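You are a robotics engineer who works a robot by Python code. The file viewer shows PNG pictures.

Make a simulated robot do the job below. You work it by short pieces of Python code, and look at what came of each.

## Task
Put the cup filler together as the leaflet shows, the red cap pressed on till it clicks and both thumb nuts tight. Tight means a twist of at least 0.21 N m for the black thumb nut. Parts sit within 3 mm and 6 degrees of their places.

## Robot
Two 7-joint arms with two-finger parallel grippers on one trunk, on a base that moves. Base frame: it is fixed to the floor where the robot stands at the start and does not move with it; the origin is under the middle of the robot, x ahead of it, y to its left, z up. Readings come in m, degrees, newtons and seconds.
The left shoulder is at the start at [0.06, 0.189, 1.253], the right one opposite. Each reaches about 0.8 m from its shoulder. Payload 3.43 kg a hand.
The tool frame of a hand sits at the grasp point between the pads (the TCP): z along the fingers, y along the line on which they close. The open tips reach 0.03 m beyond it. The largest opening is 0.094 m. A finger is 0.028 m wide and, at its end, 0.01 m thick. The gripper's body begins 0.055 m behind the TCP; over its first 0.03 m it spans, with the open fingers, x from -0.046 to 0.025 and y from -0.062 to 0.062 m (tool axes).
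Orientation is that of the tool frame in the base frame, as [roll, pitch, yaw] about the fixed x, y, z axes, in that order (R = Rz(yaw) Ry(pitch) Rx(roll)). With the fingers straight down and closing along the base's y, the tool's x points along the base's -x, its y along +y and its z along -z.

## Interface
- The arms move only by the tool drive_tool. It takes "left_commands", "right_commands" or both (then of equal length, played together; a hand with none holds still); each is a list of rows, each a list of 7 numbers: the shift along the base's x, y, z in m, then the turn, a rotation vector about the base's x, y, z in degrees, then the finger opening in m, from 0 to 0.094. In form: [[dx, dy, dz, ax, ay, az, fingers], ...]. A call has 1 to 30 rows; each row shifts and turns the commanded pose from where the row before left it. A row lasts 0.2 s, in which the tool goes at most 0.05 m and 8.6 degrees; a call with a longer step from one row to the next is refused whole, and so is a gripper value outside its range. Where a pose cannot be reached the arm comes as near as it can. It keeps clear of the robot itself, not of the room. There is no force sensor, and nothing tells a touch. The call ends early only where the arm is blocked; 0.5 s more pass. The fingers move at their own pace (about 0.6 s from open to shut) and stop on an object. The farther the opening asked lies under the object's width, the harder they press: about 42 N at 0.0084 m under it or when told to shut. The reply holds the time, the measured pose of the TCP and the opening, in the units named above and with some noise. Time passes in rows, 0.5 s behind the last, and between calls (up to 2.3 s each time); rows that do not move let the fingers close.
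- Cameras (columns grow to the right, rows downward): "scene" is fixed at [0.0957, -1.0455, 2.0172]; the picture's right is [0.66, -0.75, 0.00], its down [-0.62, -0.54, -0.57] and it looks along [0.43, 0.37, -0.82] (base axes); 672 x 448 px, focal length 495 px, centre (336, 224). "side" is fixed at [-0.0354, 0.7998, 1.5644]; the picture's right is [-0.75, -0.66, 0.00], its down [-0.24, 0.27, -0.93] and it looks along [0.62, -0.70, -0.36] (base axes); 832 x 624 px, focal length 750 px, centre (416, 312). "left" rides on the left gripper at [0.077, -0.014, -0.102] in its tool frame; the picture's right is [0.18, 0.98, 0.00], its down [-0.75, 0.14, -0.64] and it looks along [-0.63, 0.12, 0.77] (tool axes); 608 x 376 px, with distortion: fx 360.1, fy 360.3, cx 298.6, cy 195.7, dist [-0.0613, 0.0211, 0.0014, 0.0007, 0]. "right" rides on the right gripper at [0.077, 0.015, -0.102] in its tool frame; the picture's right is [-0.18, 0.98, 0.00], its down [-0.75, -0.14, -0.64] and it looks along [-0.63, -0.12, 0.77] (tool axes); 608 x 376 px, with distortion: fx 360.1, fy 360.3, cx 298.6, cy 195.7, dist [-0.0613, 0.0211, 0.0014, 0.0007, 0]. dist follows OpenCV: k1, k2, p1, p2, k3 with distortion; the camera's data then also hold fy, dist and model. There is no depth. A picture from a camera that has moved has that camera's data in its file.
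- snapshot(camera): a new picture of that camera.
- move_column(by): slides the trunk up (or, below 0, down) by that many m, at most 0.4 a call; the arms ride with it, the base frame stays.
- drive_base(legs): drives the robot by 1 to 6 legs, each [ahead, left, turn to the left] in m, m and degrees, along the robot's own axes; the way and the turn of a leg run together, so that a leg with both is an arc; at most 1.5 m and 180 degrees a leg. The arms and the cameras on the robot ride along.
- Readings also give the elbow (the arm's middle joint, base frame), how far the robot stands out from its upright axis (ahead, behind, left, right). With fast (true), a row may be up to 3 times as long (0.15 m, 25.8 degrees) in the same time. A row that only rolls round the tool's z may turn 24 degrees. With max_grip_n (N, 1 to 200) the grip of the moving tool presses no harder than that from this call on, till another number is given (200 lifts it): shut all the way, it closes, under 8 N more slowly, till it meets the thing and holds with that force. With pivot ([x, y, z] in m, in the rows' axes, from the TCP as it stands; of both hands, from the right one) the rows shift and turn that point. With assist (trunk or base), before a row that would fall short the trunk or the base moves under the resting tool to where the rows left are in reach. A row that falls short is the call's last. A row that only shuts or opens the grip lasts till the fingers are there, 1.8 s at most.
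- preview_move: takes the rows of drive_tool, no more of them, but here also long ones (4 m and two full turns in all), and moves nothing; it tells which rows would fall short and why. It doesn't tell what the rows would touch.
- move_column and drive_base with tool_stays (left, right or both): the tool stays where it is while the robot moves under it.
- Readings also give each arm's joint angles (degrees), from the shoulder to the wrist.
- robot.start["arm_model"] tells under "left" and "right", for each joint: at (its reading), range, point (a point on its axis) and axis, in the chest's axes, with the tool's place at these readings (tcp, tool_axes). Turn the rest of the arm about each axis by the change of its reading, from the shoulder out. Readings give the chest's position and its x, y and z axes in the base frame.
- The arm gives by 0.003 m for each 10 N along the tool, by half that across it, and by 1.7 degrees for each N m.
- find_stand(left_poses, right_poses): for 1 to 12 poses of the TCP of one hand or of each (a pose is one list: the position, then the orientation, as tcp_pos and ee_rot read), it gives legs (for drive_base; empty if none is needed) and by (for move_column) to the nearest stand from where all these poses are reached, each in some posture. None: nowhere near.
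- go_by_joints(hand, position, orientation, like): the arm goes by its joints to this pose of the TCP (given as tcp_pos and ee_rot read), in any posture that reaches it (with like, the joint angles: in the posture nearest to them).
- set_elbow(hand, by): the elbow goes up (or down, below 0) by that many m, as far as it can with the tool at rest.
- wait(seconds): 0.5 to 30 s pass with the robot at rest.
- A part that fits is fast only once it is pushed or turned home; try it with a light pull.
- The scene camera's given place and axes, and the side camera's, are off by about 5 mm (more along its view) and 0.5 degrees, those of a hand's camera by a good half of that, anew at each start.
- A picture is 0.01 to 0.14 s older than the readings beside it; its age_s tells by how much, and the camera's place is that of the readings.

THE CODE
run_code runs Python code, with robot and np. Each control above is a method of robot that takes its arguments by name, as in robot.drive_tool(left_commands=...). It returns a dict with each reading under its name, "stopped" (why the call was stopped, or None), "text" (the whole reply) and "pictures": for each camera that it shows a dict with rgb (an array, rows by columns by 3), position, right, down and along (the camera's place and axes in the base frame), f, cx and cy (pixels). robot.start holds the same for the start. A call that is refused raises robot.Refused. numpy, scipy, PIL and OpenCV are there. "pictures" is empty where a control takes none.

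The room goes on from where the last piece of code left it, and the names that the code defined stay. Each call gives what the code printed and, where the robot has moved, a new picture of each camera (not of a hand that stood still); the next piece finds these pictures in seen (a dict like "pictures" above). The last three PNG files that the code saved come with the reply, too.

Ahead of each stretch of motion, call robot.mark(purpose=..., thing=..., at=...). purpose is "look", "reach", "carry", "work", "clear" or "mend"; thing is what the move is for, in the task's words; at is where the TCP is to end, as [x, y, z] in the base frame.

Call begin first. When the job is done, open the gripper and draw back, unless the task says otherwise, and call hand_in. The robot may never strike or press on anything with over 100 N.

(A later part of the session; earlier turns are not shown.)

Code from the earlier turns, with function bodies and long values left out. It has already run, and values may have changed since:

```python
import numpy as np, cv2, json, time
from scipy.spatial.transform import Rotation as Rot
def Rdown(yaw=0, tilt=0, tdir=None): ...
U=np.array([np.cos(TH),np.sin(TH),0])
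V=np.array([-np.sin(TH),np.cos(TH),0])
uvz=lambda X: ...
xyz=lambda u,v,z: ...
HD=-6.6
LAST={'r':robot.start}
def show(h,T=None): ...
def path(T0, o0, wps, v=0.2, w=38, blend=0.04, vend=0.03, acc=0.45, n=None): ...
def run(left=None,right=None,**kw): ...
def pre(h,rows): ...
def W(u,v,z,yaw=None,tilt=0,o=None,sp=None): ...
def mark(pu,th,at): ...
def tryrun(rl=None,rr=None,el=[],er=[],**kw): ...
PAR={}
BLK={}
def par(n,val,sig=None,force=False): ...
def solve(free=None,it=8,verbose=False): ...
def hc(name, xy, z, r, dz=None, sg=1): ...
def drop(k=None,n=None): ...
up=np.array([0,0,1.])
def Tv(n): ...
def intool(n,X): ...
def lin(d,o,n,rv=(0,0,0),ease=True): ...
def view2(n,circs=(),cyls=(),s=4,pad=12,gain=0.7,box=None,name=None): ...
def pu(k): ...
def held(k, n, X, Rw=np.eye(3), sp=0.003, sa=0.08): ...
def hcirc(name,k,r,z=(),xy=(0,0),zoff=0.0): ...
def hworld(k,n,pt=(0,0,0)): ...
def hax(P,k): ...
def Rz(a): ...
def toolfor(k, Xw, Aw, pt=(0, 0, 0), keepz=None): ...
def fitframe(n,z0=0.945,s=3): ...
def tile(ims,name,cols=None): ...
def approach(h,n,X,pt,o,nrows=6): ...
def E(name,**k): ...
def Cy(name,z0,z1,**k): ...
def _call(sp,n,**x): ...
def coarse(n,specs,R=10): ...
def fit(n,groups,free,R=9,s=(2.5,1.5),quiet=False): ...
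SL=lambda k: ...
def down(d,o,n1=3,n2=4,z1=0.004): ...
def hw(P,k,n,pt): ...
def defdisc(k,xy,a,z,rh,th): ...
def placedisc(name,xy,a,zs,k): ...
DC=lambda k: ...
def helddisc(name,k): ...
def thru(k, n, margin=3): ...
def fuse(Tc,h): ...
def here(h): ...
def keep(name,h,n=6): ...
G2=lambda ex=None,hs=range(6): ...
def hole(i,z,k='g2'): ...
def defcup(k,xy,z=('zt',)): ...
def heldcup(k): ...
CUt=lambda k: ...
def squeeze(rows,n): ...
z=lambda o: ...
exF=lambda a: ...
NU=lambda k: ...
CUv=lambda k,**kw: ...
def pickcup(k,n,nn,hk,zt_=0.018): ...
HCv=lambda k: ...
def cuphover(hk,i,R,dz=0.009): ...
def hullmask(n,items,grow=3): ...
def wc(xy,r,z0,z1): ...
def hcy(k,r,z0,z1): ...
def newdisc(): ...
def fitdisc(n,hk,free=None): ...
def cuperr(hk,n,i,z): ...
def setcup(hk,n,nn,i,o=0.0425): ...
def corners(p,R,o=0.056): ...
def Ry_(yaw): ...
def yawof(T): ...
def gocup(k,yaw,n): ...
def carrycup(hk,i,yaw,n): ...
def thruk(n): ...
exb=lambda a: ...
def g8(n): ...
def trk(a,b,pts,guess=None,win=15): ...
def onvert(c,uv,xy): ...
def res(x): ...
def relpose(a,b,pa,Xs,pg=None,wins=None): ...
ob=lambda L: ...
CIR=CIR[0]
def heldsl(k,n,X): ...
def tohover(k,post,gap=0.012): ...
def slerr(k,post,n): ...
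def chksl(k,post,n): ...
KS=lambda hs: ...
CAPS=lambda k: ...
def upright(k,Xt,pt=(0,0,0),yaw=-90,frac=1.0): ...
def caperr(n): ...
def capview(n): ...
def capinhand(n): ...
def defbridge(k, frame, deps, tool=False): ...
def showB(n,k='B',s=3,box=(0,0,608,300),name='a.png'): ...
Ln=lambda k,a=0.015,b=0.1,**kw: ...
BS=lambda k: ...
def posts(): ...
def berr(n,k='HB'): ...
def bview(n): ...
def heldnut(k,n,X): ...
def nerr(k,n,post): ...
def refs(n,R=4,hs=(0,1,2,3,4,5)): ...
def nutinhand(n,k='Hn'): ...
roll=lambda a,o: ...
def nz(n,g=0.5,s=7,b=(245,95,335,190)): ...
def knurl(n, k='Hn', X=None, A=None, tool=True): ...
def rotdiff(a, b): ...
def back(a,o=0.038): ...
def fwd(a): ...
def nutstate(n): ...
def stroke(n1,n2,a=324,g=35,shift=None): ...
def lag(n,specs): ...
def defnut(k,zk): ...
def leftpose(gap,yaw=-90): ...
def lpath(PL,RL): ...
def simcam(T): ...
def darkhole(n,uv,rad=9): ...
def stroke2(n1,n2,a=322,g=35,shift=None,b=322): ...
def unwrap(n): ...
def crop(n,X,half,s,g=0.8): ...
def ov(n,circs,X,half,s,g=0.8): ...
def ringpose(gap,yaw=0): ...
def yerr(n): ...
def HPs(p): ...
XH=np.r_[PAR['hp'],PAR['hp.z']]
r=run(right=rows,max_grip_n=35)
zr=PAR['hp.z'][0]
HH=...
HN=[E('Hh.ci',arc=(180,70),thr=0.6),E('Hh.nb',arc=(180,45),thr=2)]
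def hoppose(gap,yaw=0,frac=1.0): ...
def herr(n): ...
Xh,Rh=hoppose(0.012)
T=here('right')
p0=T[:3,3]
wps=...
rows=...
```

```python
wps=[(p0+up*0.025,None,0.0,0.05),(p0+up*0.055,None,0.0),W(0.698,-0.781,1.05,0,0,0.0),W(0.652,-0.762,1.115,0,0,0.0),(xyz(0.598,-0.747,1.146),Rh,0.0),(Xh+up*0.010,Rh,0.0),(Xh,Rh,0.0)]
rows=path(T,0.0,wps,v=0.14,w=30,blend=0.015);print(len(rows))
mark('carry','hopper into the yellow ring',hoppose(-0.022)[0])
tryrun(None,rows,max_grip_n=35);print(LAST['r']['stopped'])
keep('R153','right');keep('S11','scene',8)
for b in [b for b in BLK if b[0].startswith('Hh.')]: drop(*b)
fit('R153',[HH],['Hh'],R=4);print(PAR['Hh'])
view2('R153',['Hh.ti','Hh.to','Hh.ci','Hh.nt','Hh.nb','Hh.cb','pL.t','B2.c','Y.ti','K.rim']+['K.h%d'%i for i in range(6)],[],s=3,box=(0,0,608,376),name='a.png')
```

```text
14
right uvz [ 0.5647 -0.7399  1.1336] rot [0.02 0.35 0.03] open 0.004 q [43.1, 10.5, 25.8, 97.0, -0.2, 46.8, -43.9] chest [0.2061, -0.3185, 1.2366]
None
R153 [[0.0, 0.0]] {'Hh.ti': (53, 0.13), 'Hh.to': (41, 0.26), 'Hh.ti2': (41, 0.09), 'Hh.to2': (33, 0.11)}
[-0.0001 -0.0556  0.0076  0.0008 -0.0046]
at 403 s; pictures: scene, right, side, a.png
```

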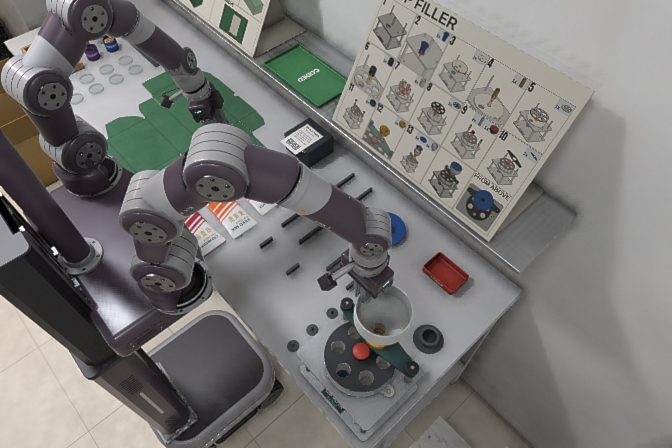

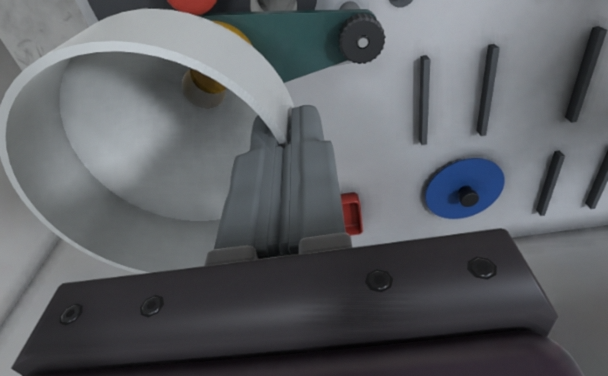

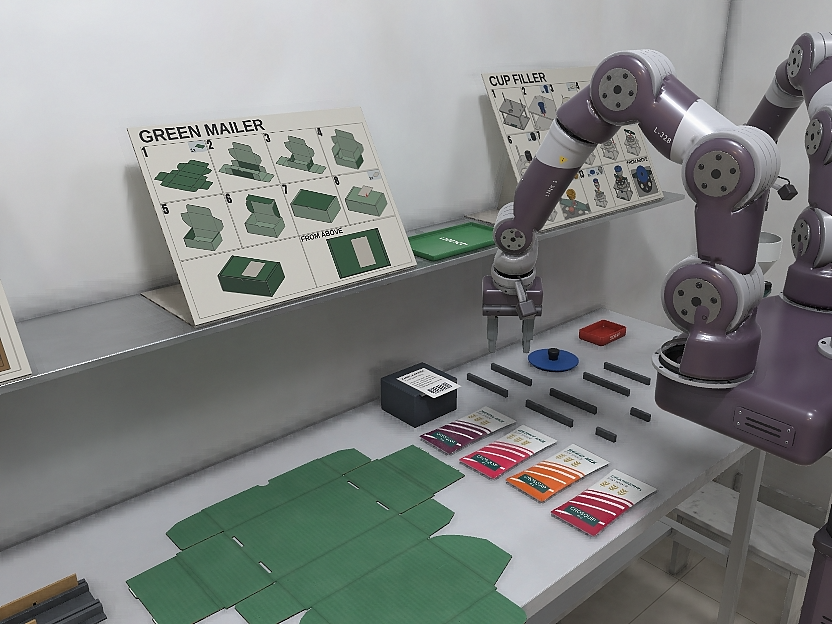

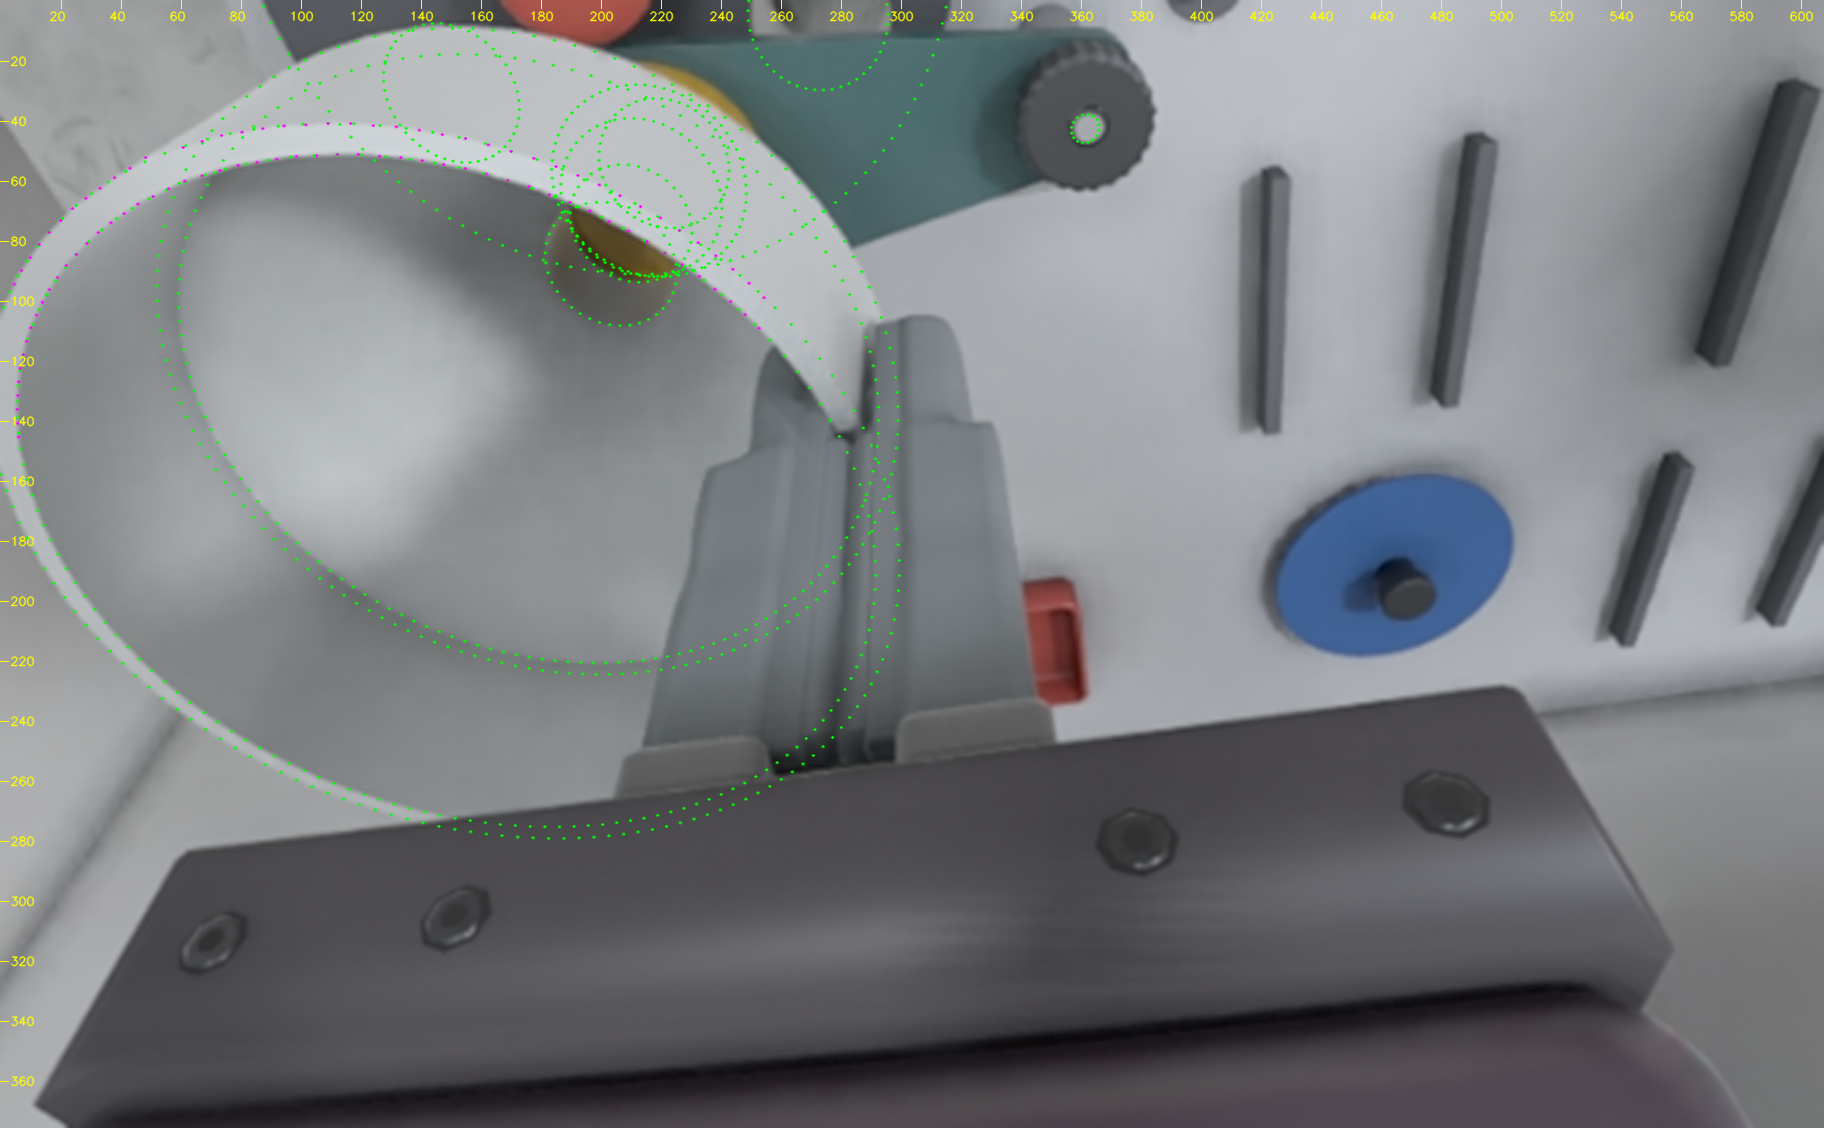

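```python
print([k for k in CIR if k.startswith('cap') or k.startswith('B2')]);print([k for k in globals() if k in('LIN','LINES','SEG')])
par('Y.zf',PAR['Y.z']+PAR['y.nf'],[0.0003],force=True);hc('Y.fb','Y','Y.zf','y.ro')
print([b for b in BLK if b[0].startswith('B2.e')][:12])
fit('R153',[[E('pL.t',thr=4,pol=-1)]],['vd.R153'],R=2)
fit('R153',[HH+HN],['Hh'],R=1);print(PAR['Hh'],PAR['vd.R153'])
herr('R153')
view2('R153',['Y.fb','Y.to','Y.ti','Hh.nb','pL.t']+[k for k in CIR if k.startswith('cap')]+['K.rim'],[],s=7,box=(150,0,400,110),name='a.png')
```

```text
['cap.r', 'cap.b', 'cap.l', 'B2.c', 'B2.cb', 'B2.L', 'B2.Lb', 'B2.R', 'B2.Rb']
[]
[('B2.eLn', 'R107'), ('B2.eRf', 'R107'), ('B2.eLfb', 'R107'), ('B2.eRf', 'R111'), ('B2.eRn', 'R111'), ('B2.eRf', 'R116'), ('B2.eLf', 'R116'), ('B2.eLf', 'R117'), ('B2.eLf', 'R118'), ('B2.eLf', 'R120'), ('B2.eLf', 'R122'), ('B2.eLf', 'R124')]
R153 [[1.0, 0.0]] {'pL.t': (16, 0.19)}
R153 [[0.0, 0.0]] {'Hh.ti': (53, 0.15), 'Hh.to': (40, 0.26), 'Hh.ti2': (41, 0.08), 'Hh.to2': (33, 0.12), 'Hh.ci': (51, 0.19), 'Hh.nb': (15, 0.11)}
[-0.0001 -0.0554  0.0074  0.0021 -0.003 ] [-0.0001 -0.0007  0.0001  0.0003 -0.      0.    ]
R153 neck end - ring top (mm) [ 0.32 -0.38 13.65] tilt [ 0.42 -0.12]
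at 403 s; pictures: a.png
```

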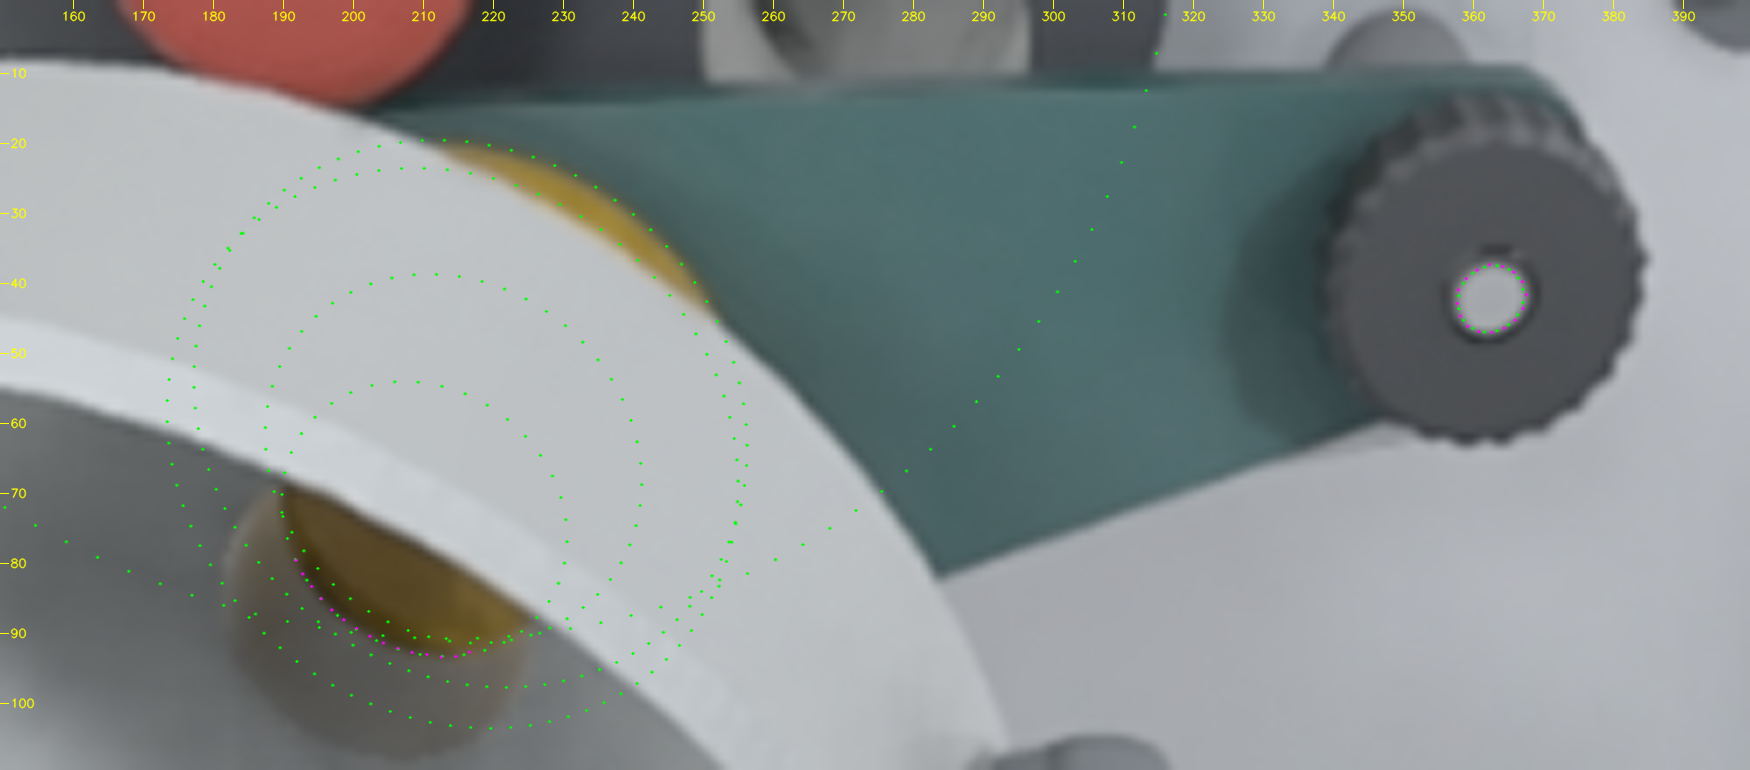

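```python
e=herr('R153')
d=-U*e[0]*0.5-V*e[1]*0.5-up*(e[2]+0.0075)
r=run(right=lin(d,0.0,6),max_grip_n=35);show('right');print(r['stopped'])
def hopview(n):
    keep(n,'right')
    for b in [b for b in BLK if b[0].startswith('Hh.')]: drop(*b)
    fit(n,[HH],['Hh'],R=4,quiet=True);fit(n,[HH+HN],['Hh'],R=1);print(PAR['Hh'])
    fit(n,[[E('pL.t',thr=4,pol=-1)]],['vd.'+n],R=4);return herr(n)
hopview('R154')
view2('R154',['Y.fb','Y.ti','Hh.nb','Hh.ti','pL.t','K.rim'],[],s=6,box=(130,0,420,130),name='a.png')
```

```text
R153 neck end - ring top (mm) [ 0.32 -0.38 13.65] tilt [ 0.42 -0.12]
right uvz [ 0.5623 -0.7398  1.1121] rot [-0.02  0.35  0.01] open 0.004 q [43.2, 11.9, 27.6, 97.5, -0.2, 43.1, -43.9] chest [0.2059, -0.3184, 1.2366]
None
R154 [[0.0, 0.0]] {'Hh.ti': (53, 0.16), 'Hh.to': (40, 0.27), 'Hh.ti2': (41, 0.08), 'Hh.to2': (33, 0.12), 'Hh.ci': (51, 0.19), 'Hh.nb': (15, 0.09)}
[-0.0001 -0.0554  0.0074  0.002  -0.0025]
R154 [[0.0, -1.5]] {'pL.t': (16, 0.2)}
R154 neck end - ring top (mm) [-1.47  0.18 -7.59] tilt [ 0.43 -0.09]
at 405 s; pictures: scene, right, side, a.png
```

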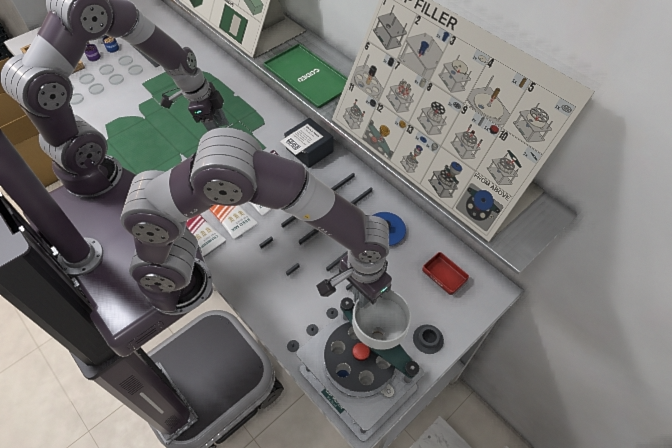

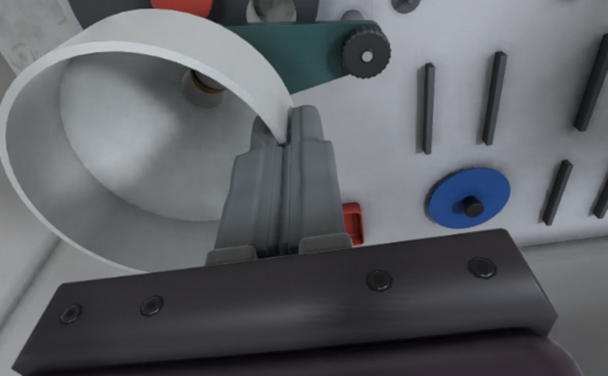

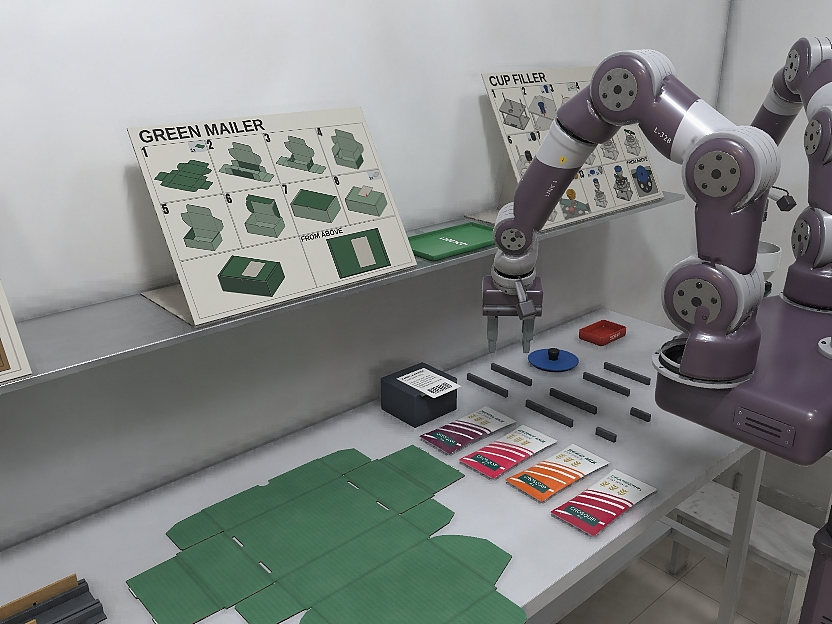

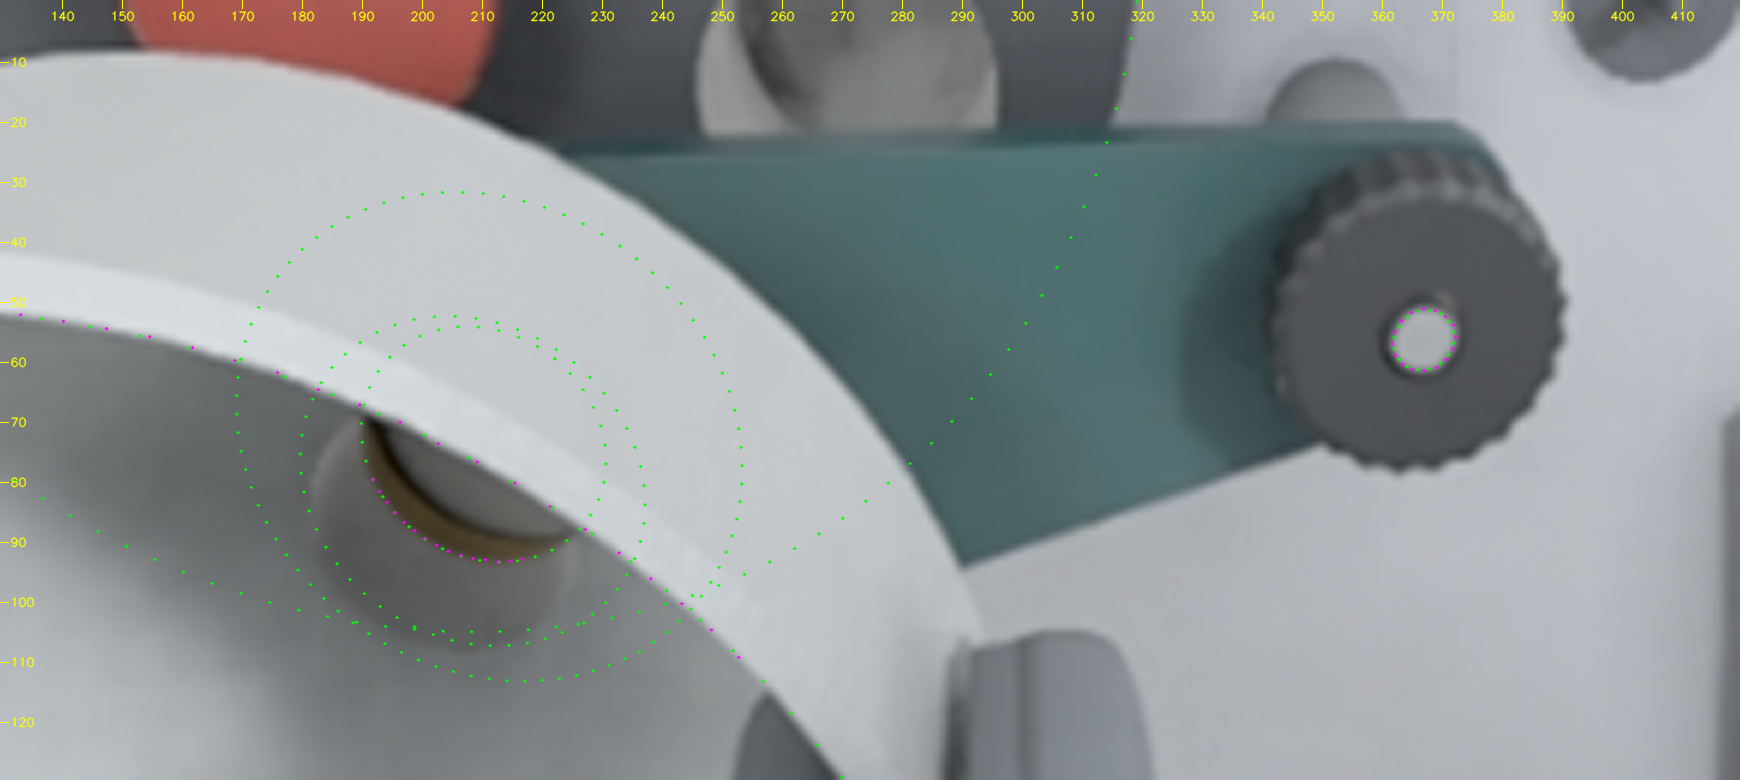

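```python
d=U*0.0009-up*0.0160
r=run(right=down(d,0.0,n1=1,n2=5,z1=0.003),max_grip_n=35);show('right');print(r['stopped'])
hopview('R155')
view2('R155',['Hh.nb','Hh.ti','pL.t','K.rim'],[],s=6,box=(130,0,420,130),name='a.png')
```

```text
right uvz [ 0.5644 -0.7398  1.0982] rot [-0.23  0.02 -0.01] open 0.004 q [43.1, 13.2, 28.7, 97.4, -0.3, 40.5, -43.8] chest [0.2055, -0.3164, 1.236]
None
R155 [[0.0, 0.0]] {'Hh.ti': (53, 0.14), 'Hh.to': (39, 0.27), 'Hh.ti2': (41, 0.08), 'Hh.to2': (33, 0.1), 'Hh.ci': (51, 0.17), 'Hh.nb': (15, 0.14)}
[-0.0001 -0.0555  0.0075  0.001  -0.004 ]
R155 [[0.0, -0.5]] {'pL.t': (16, 0.19)}
R155 neck end - ring top (mm) [  0.94  -0.37 -21.51] tilt [0.02 0.18]
at 406 s; pictures: scene, right, side, a.png
```

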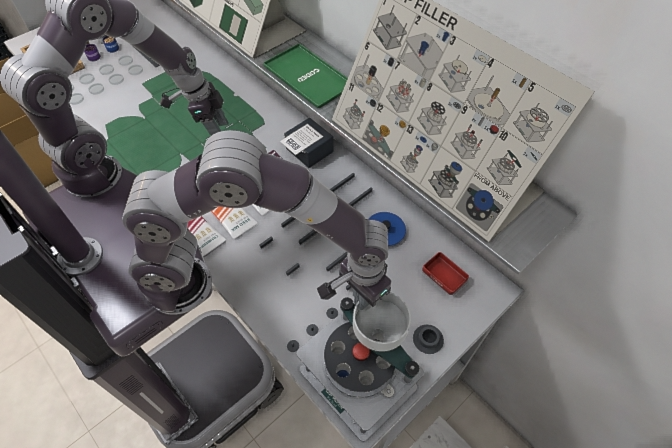

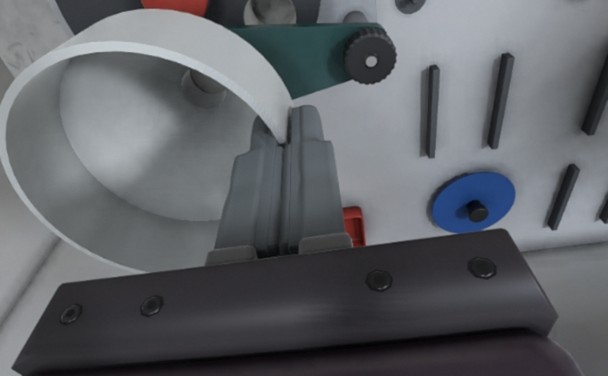

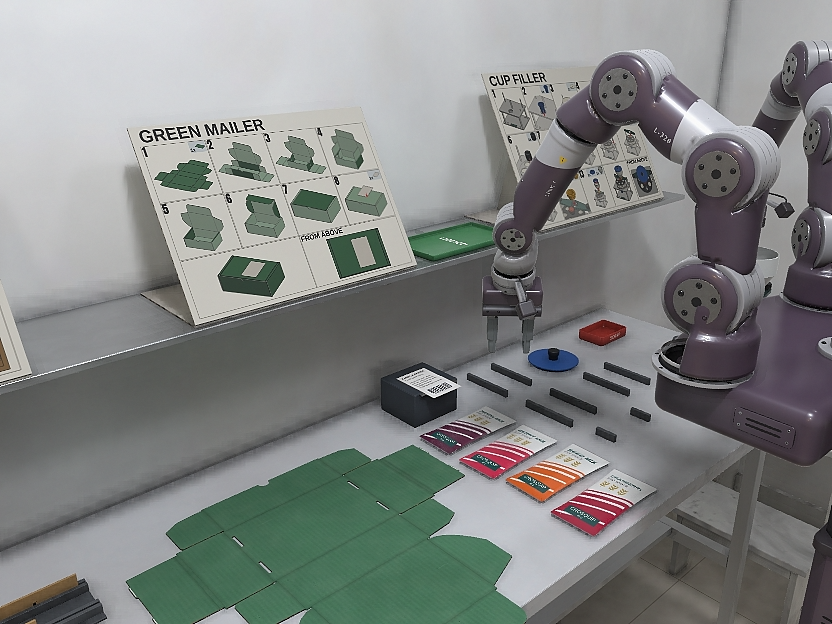

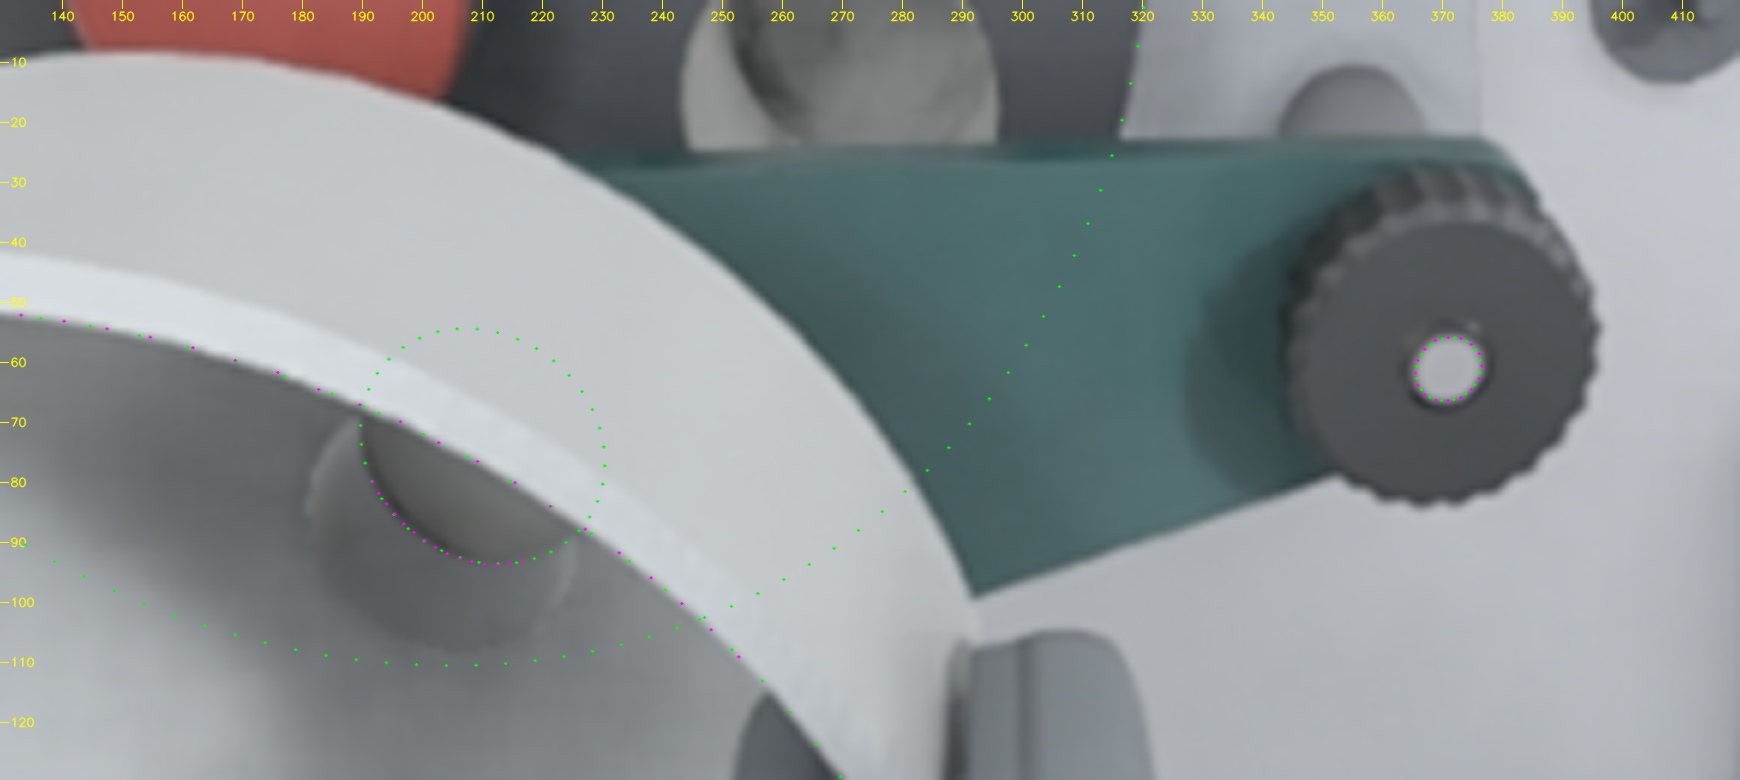

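```python
mark('clear','hopper',Tv('R155')[:3,3]+up*0.04)
r=run(right=[z(0.024)],max_grip_n=35);show('right')
hopview('R156')
Xr_,A_=hworld('Hh','R156');print('rim',uvz(Xr_))
view2('R156',['Hh.nb','Hh.ti','Hh.to','Hh.ci','pL.t','K.rim'],[],s=4,box=(0,0,420,290),name='a.png')
```

```text
right uvz [ 0.5659 -0.7406  1.0958] rot [0.04 0.47 0.  ] open 0.024 q [43.1, 13.7, 28.7, 97.1, -0.4, 40.8, -43.6] chest [0.2065, -0.3192, 1.2367]
R156 [[0.0, 0.0]] {'Hh.ti': (61, 0.76), 'Hh.to': (57, 0.81), 'Hh.to2': (25, 0.43), 'Hh.nb': (9, 0.51), 'Hh.ci': (16, 0.84)}
[-0.0006 -0.0552  0.0058  0.0097 -0.0115]
R156 [[1.0, 2.5]] {'pL.t': (16, 0.18)}
R156 neck end - ring top (mm) [  1.16   0.52 -23.12] tilt [ 0.13 -0.63]
rim [ 0.565  -0.7962  1.0893]
at 407 s; pictures: scene, right, side, a.png
```

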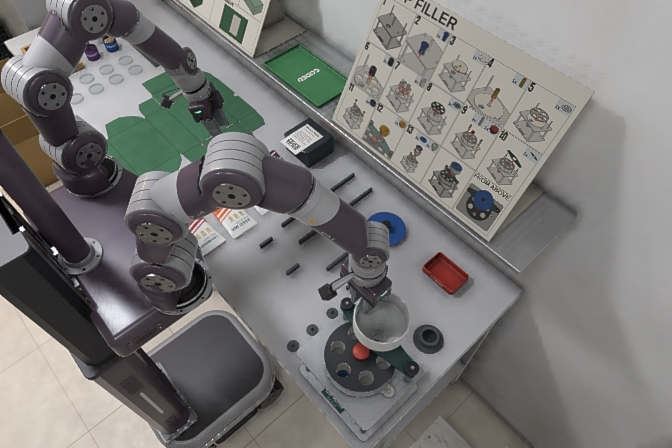

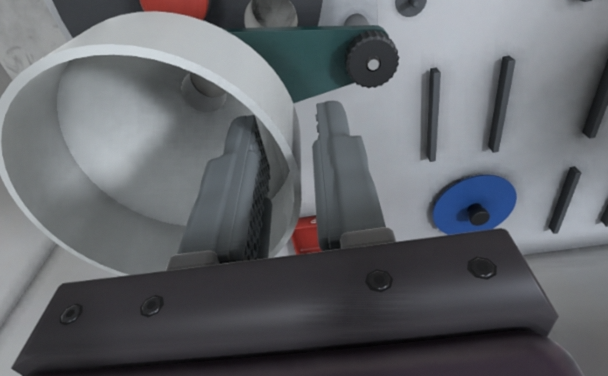

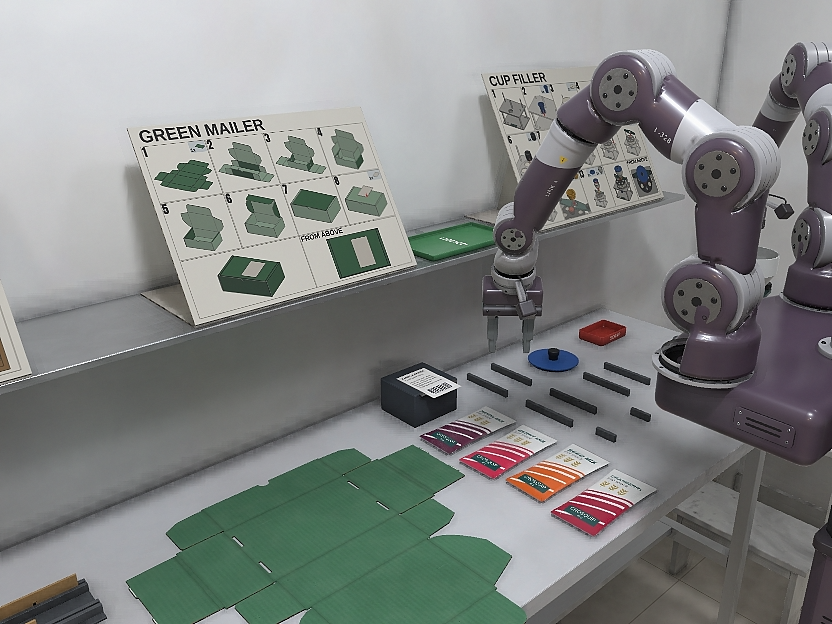

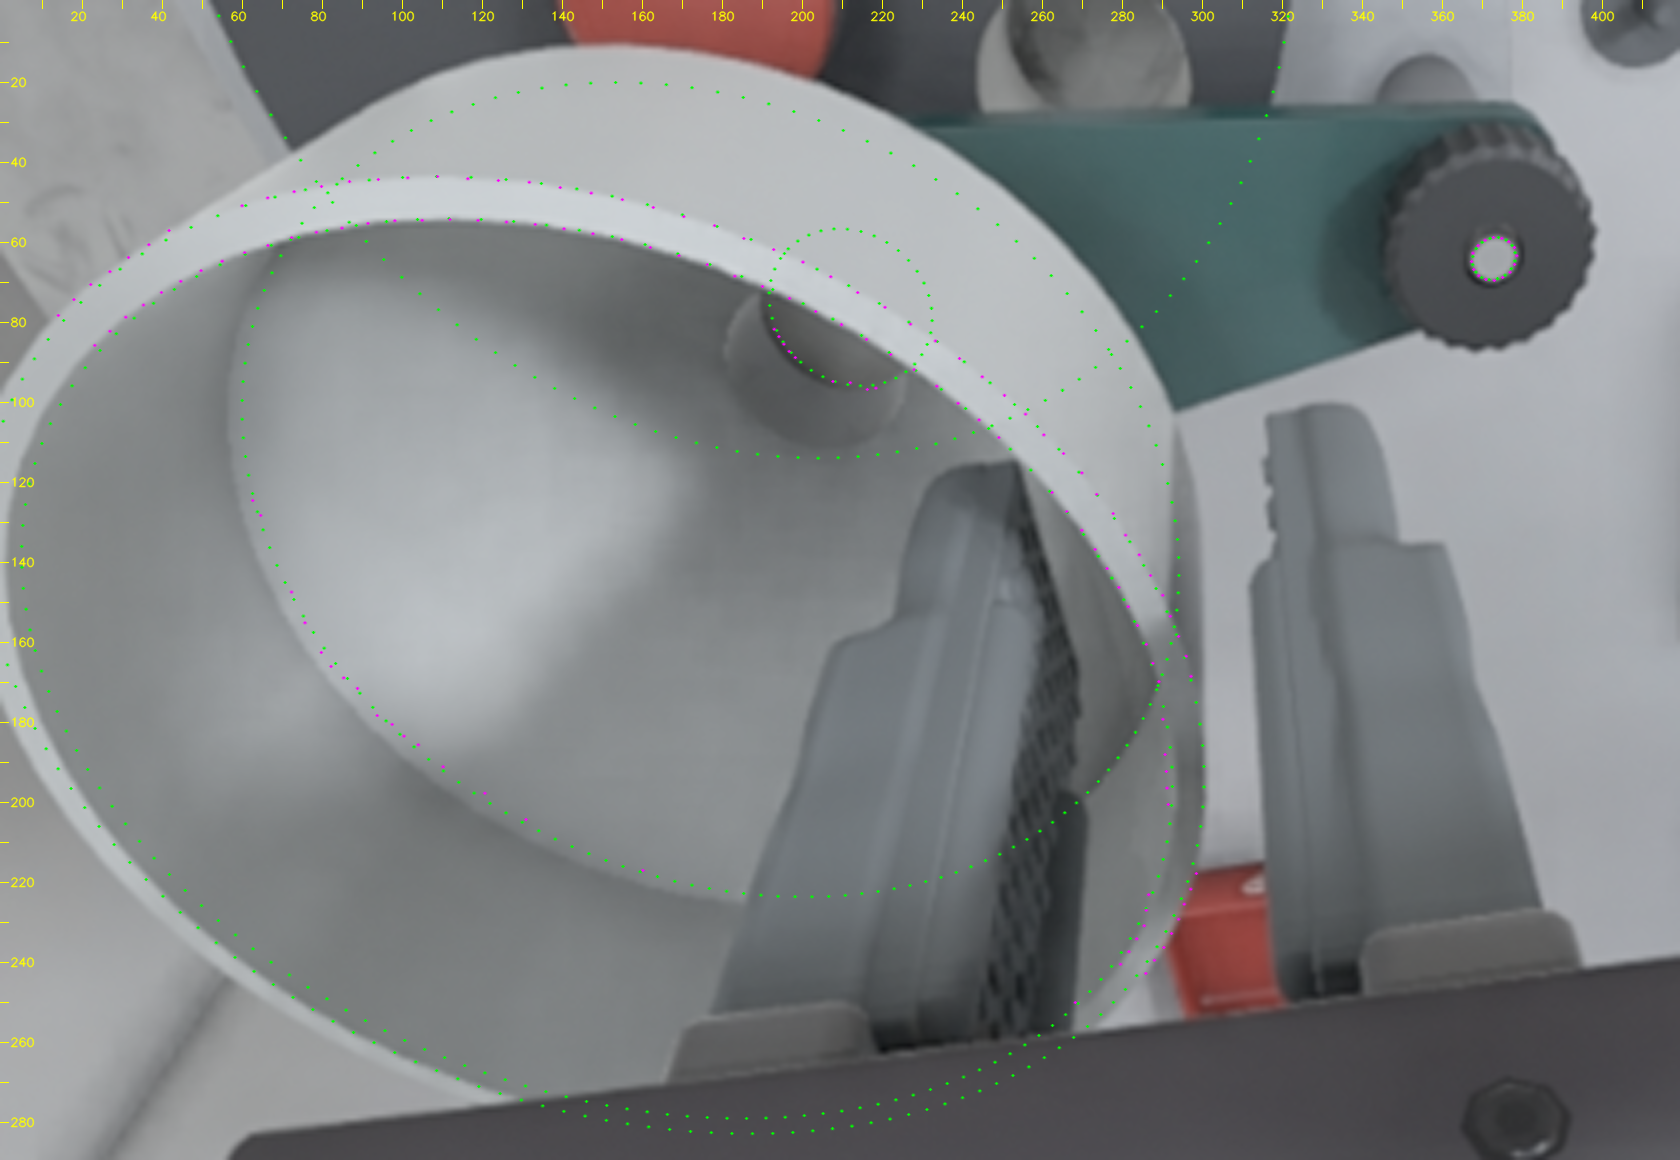

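```python
for b in [b for b in BLK if b[0].startswith('Hh.')]: drop(*b)
PAR['Hh'][:]=[-0.0004,-0.0556,0.005,0,0]
for i in range(2): fit('R156',[HH[:2],HH[2:]],['Hh'],R=6)
fit('R156',[HH+HN],['Hh'],R=1);print(PAR['Hh']);herr('R156')
XH2,AH2=hworld('Hh','R156');print('rim',uvz(XH2))
view2('R156',['Hh.nb','Hh.ti','Hh.to','Hh.ci'],[],s=4,box=(0,0,420,290),name='a.png')
par('ld',xyz(0.873,-0.533,0)[:2].copy(),[0.01,0.01],force=True);par('ld.z',np.array([0.810]),[0.005],force=True);par('ld.r',np.array([0.059]),[0.003],force=True)
par('ld.zk',np.array([0.834]),[0.005],force=True);par('ld.rk',np.array([0.012]),[0.003],force=True);par('ld.rs',np.array([0.0095]),[0.003],force=True)
hc('ld.t','ld','ld.z','ld.r');hc('ld.k','ld','ld.zk','ld.rk');hc('ld.s','ld','ld.z','ld.rs')
view2('R145',['ld.t','ld.k','ld.s'],[],s=5,box=(360,25,608,215),name='b.png')
view2('R150',['ld.t','ld.k','ld.s'],[],s=9,box=(470,148,590,230),name='c.png')
```

```text
R156 [[0.5, -1.0], [0.0, 2.0]] {'Hh.ti': (69, 0.59), 'Hh.to': (60, 0.22), 'Hh.ti2': (35, 0.09), 'Hh.to2': (28, 0.08)}
R156 [[0.0, 0.0], [0.0, 0.0]] {'Hh.ti': (64, 0.25), 'Hh.to': (60, 0.21), 'Hh.ti2': (35, 0.09), 'Hh.to2': (28, 0.08)}
R156 [[0.0, 0.0]] {'Hh.ti': (63, 0.17), 'Hh.to': (60, 0.23), 'Hh.ti2': (35, 0.09), 'Hh.to2': (28, 0.08), 'Hh.ci': (42, 0.17), 'Hh.nb': (15, 0.18)}
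[-0.0001 -0.0548  0.0037 -0.0008 -0.0121]
R156 neck end - ring top (mm) [  0.91  -0.28 -21.09] tilt [ 0.03 -0.03]
rim [ 0.5646 -0.7957  1.0914]
at 407 s; pictures: a.png, b.png, c.png
```

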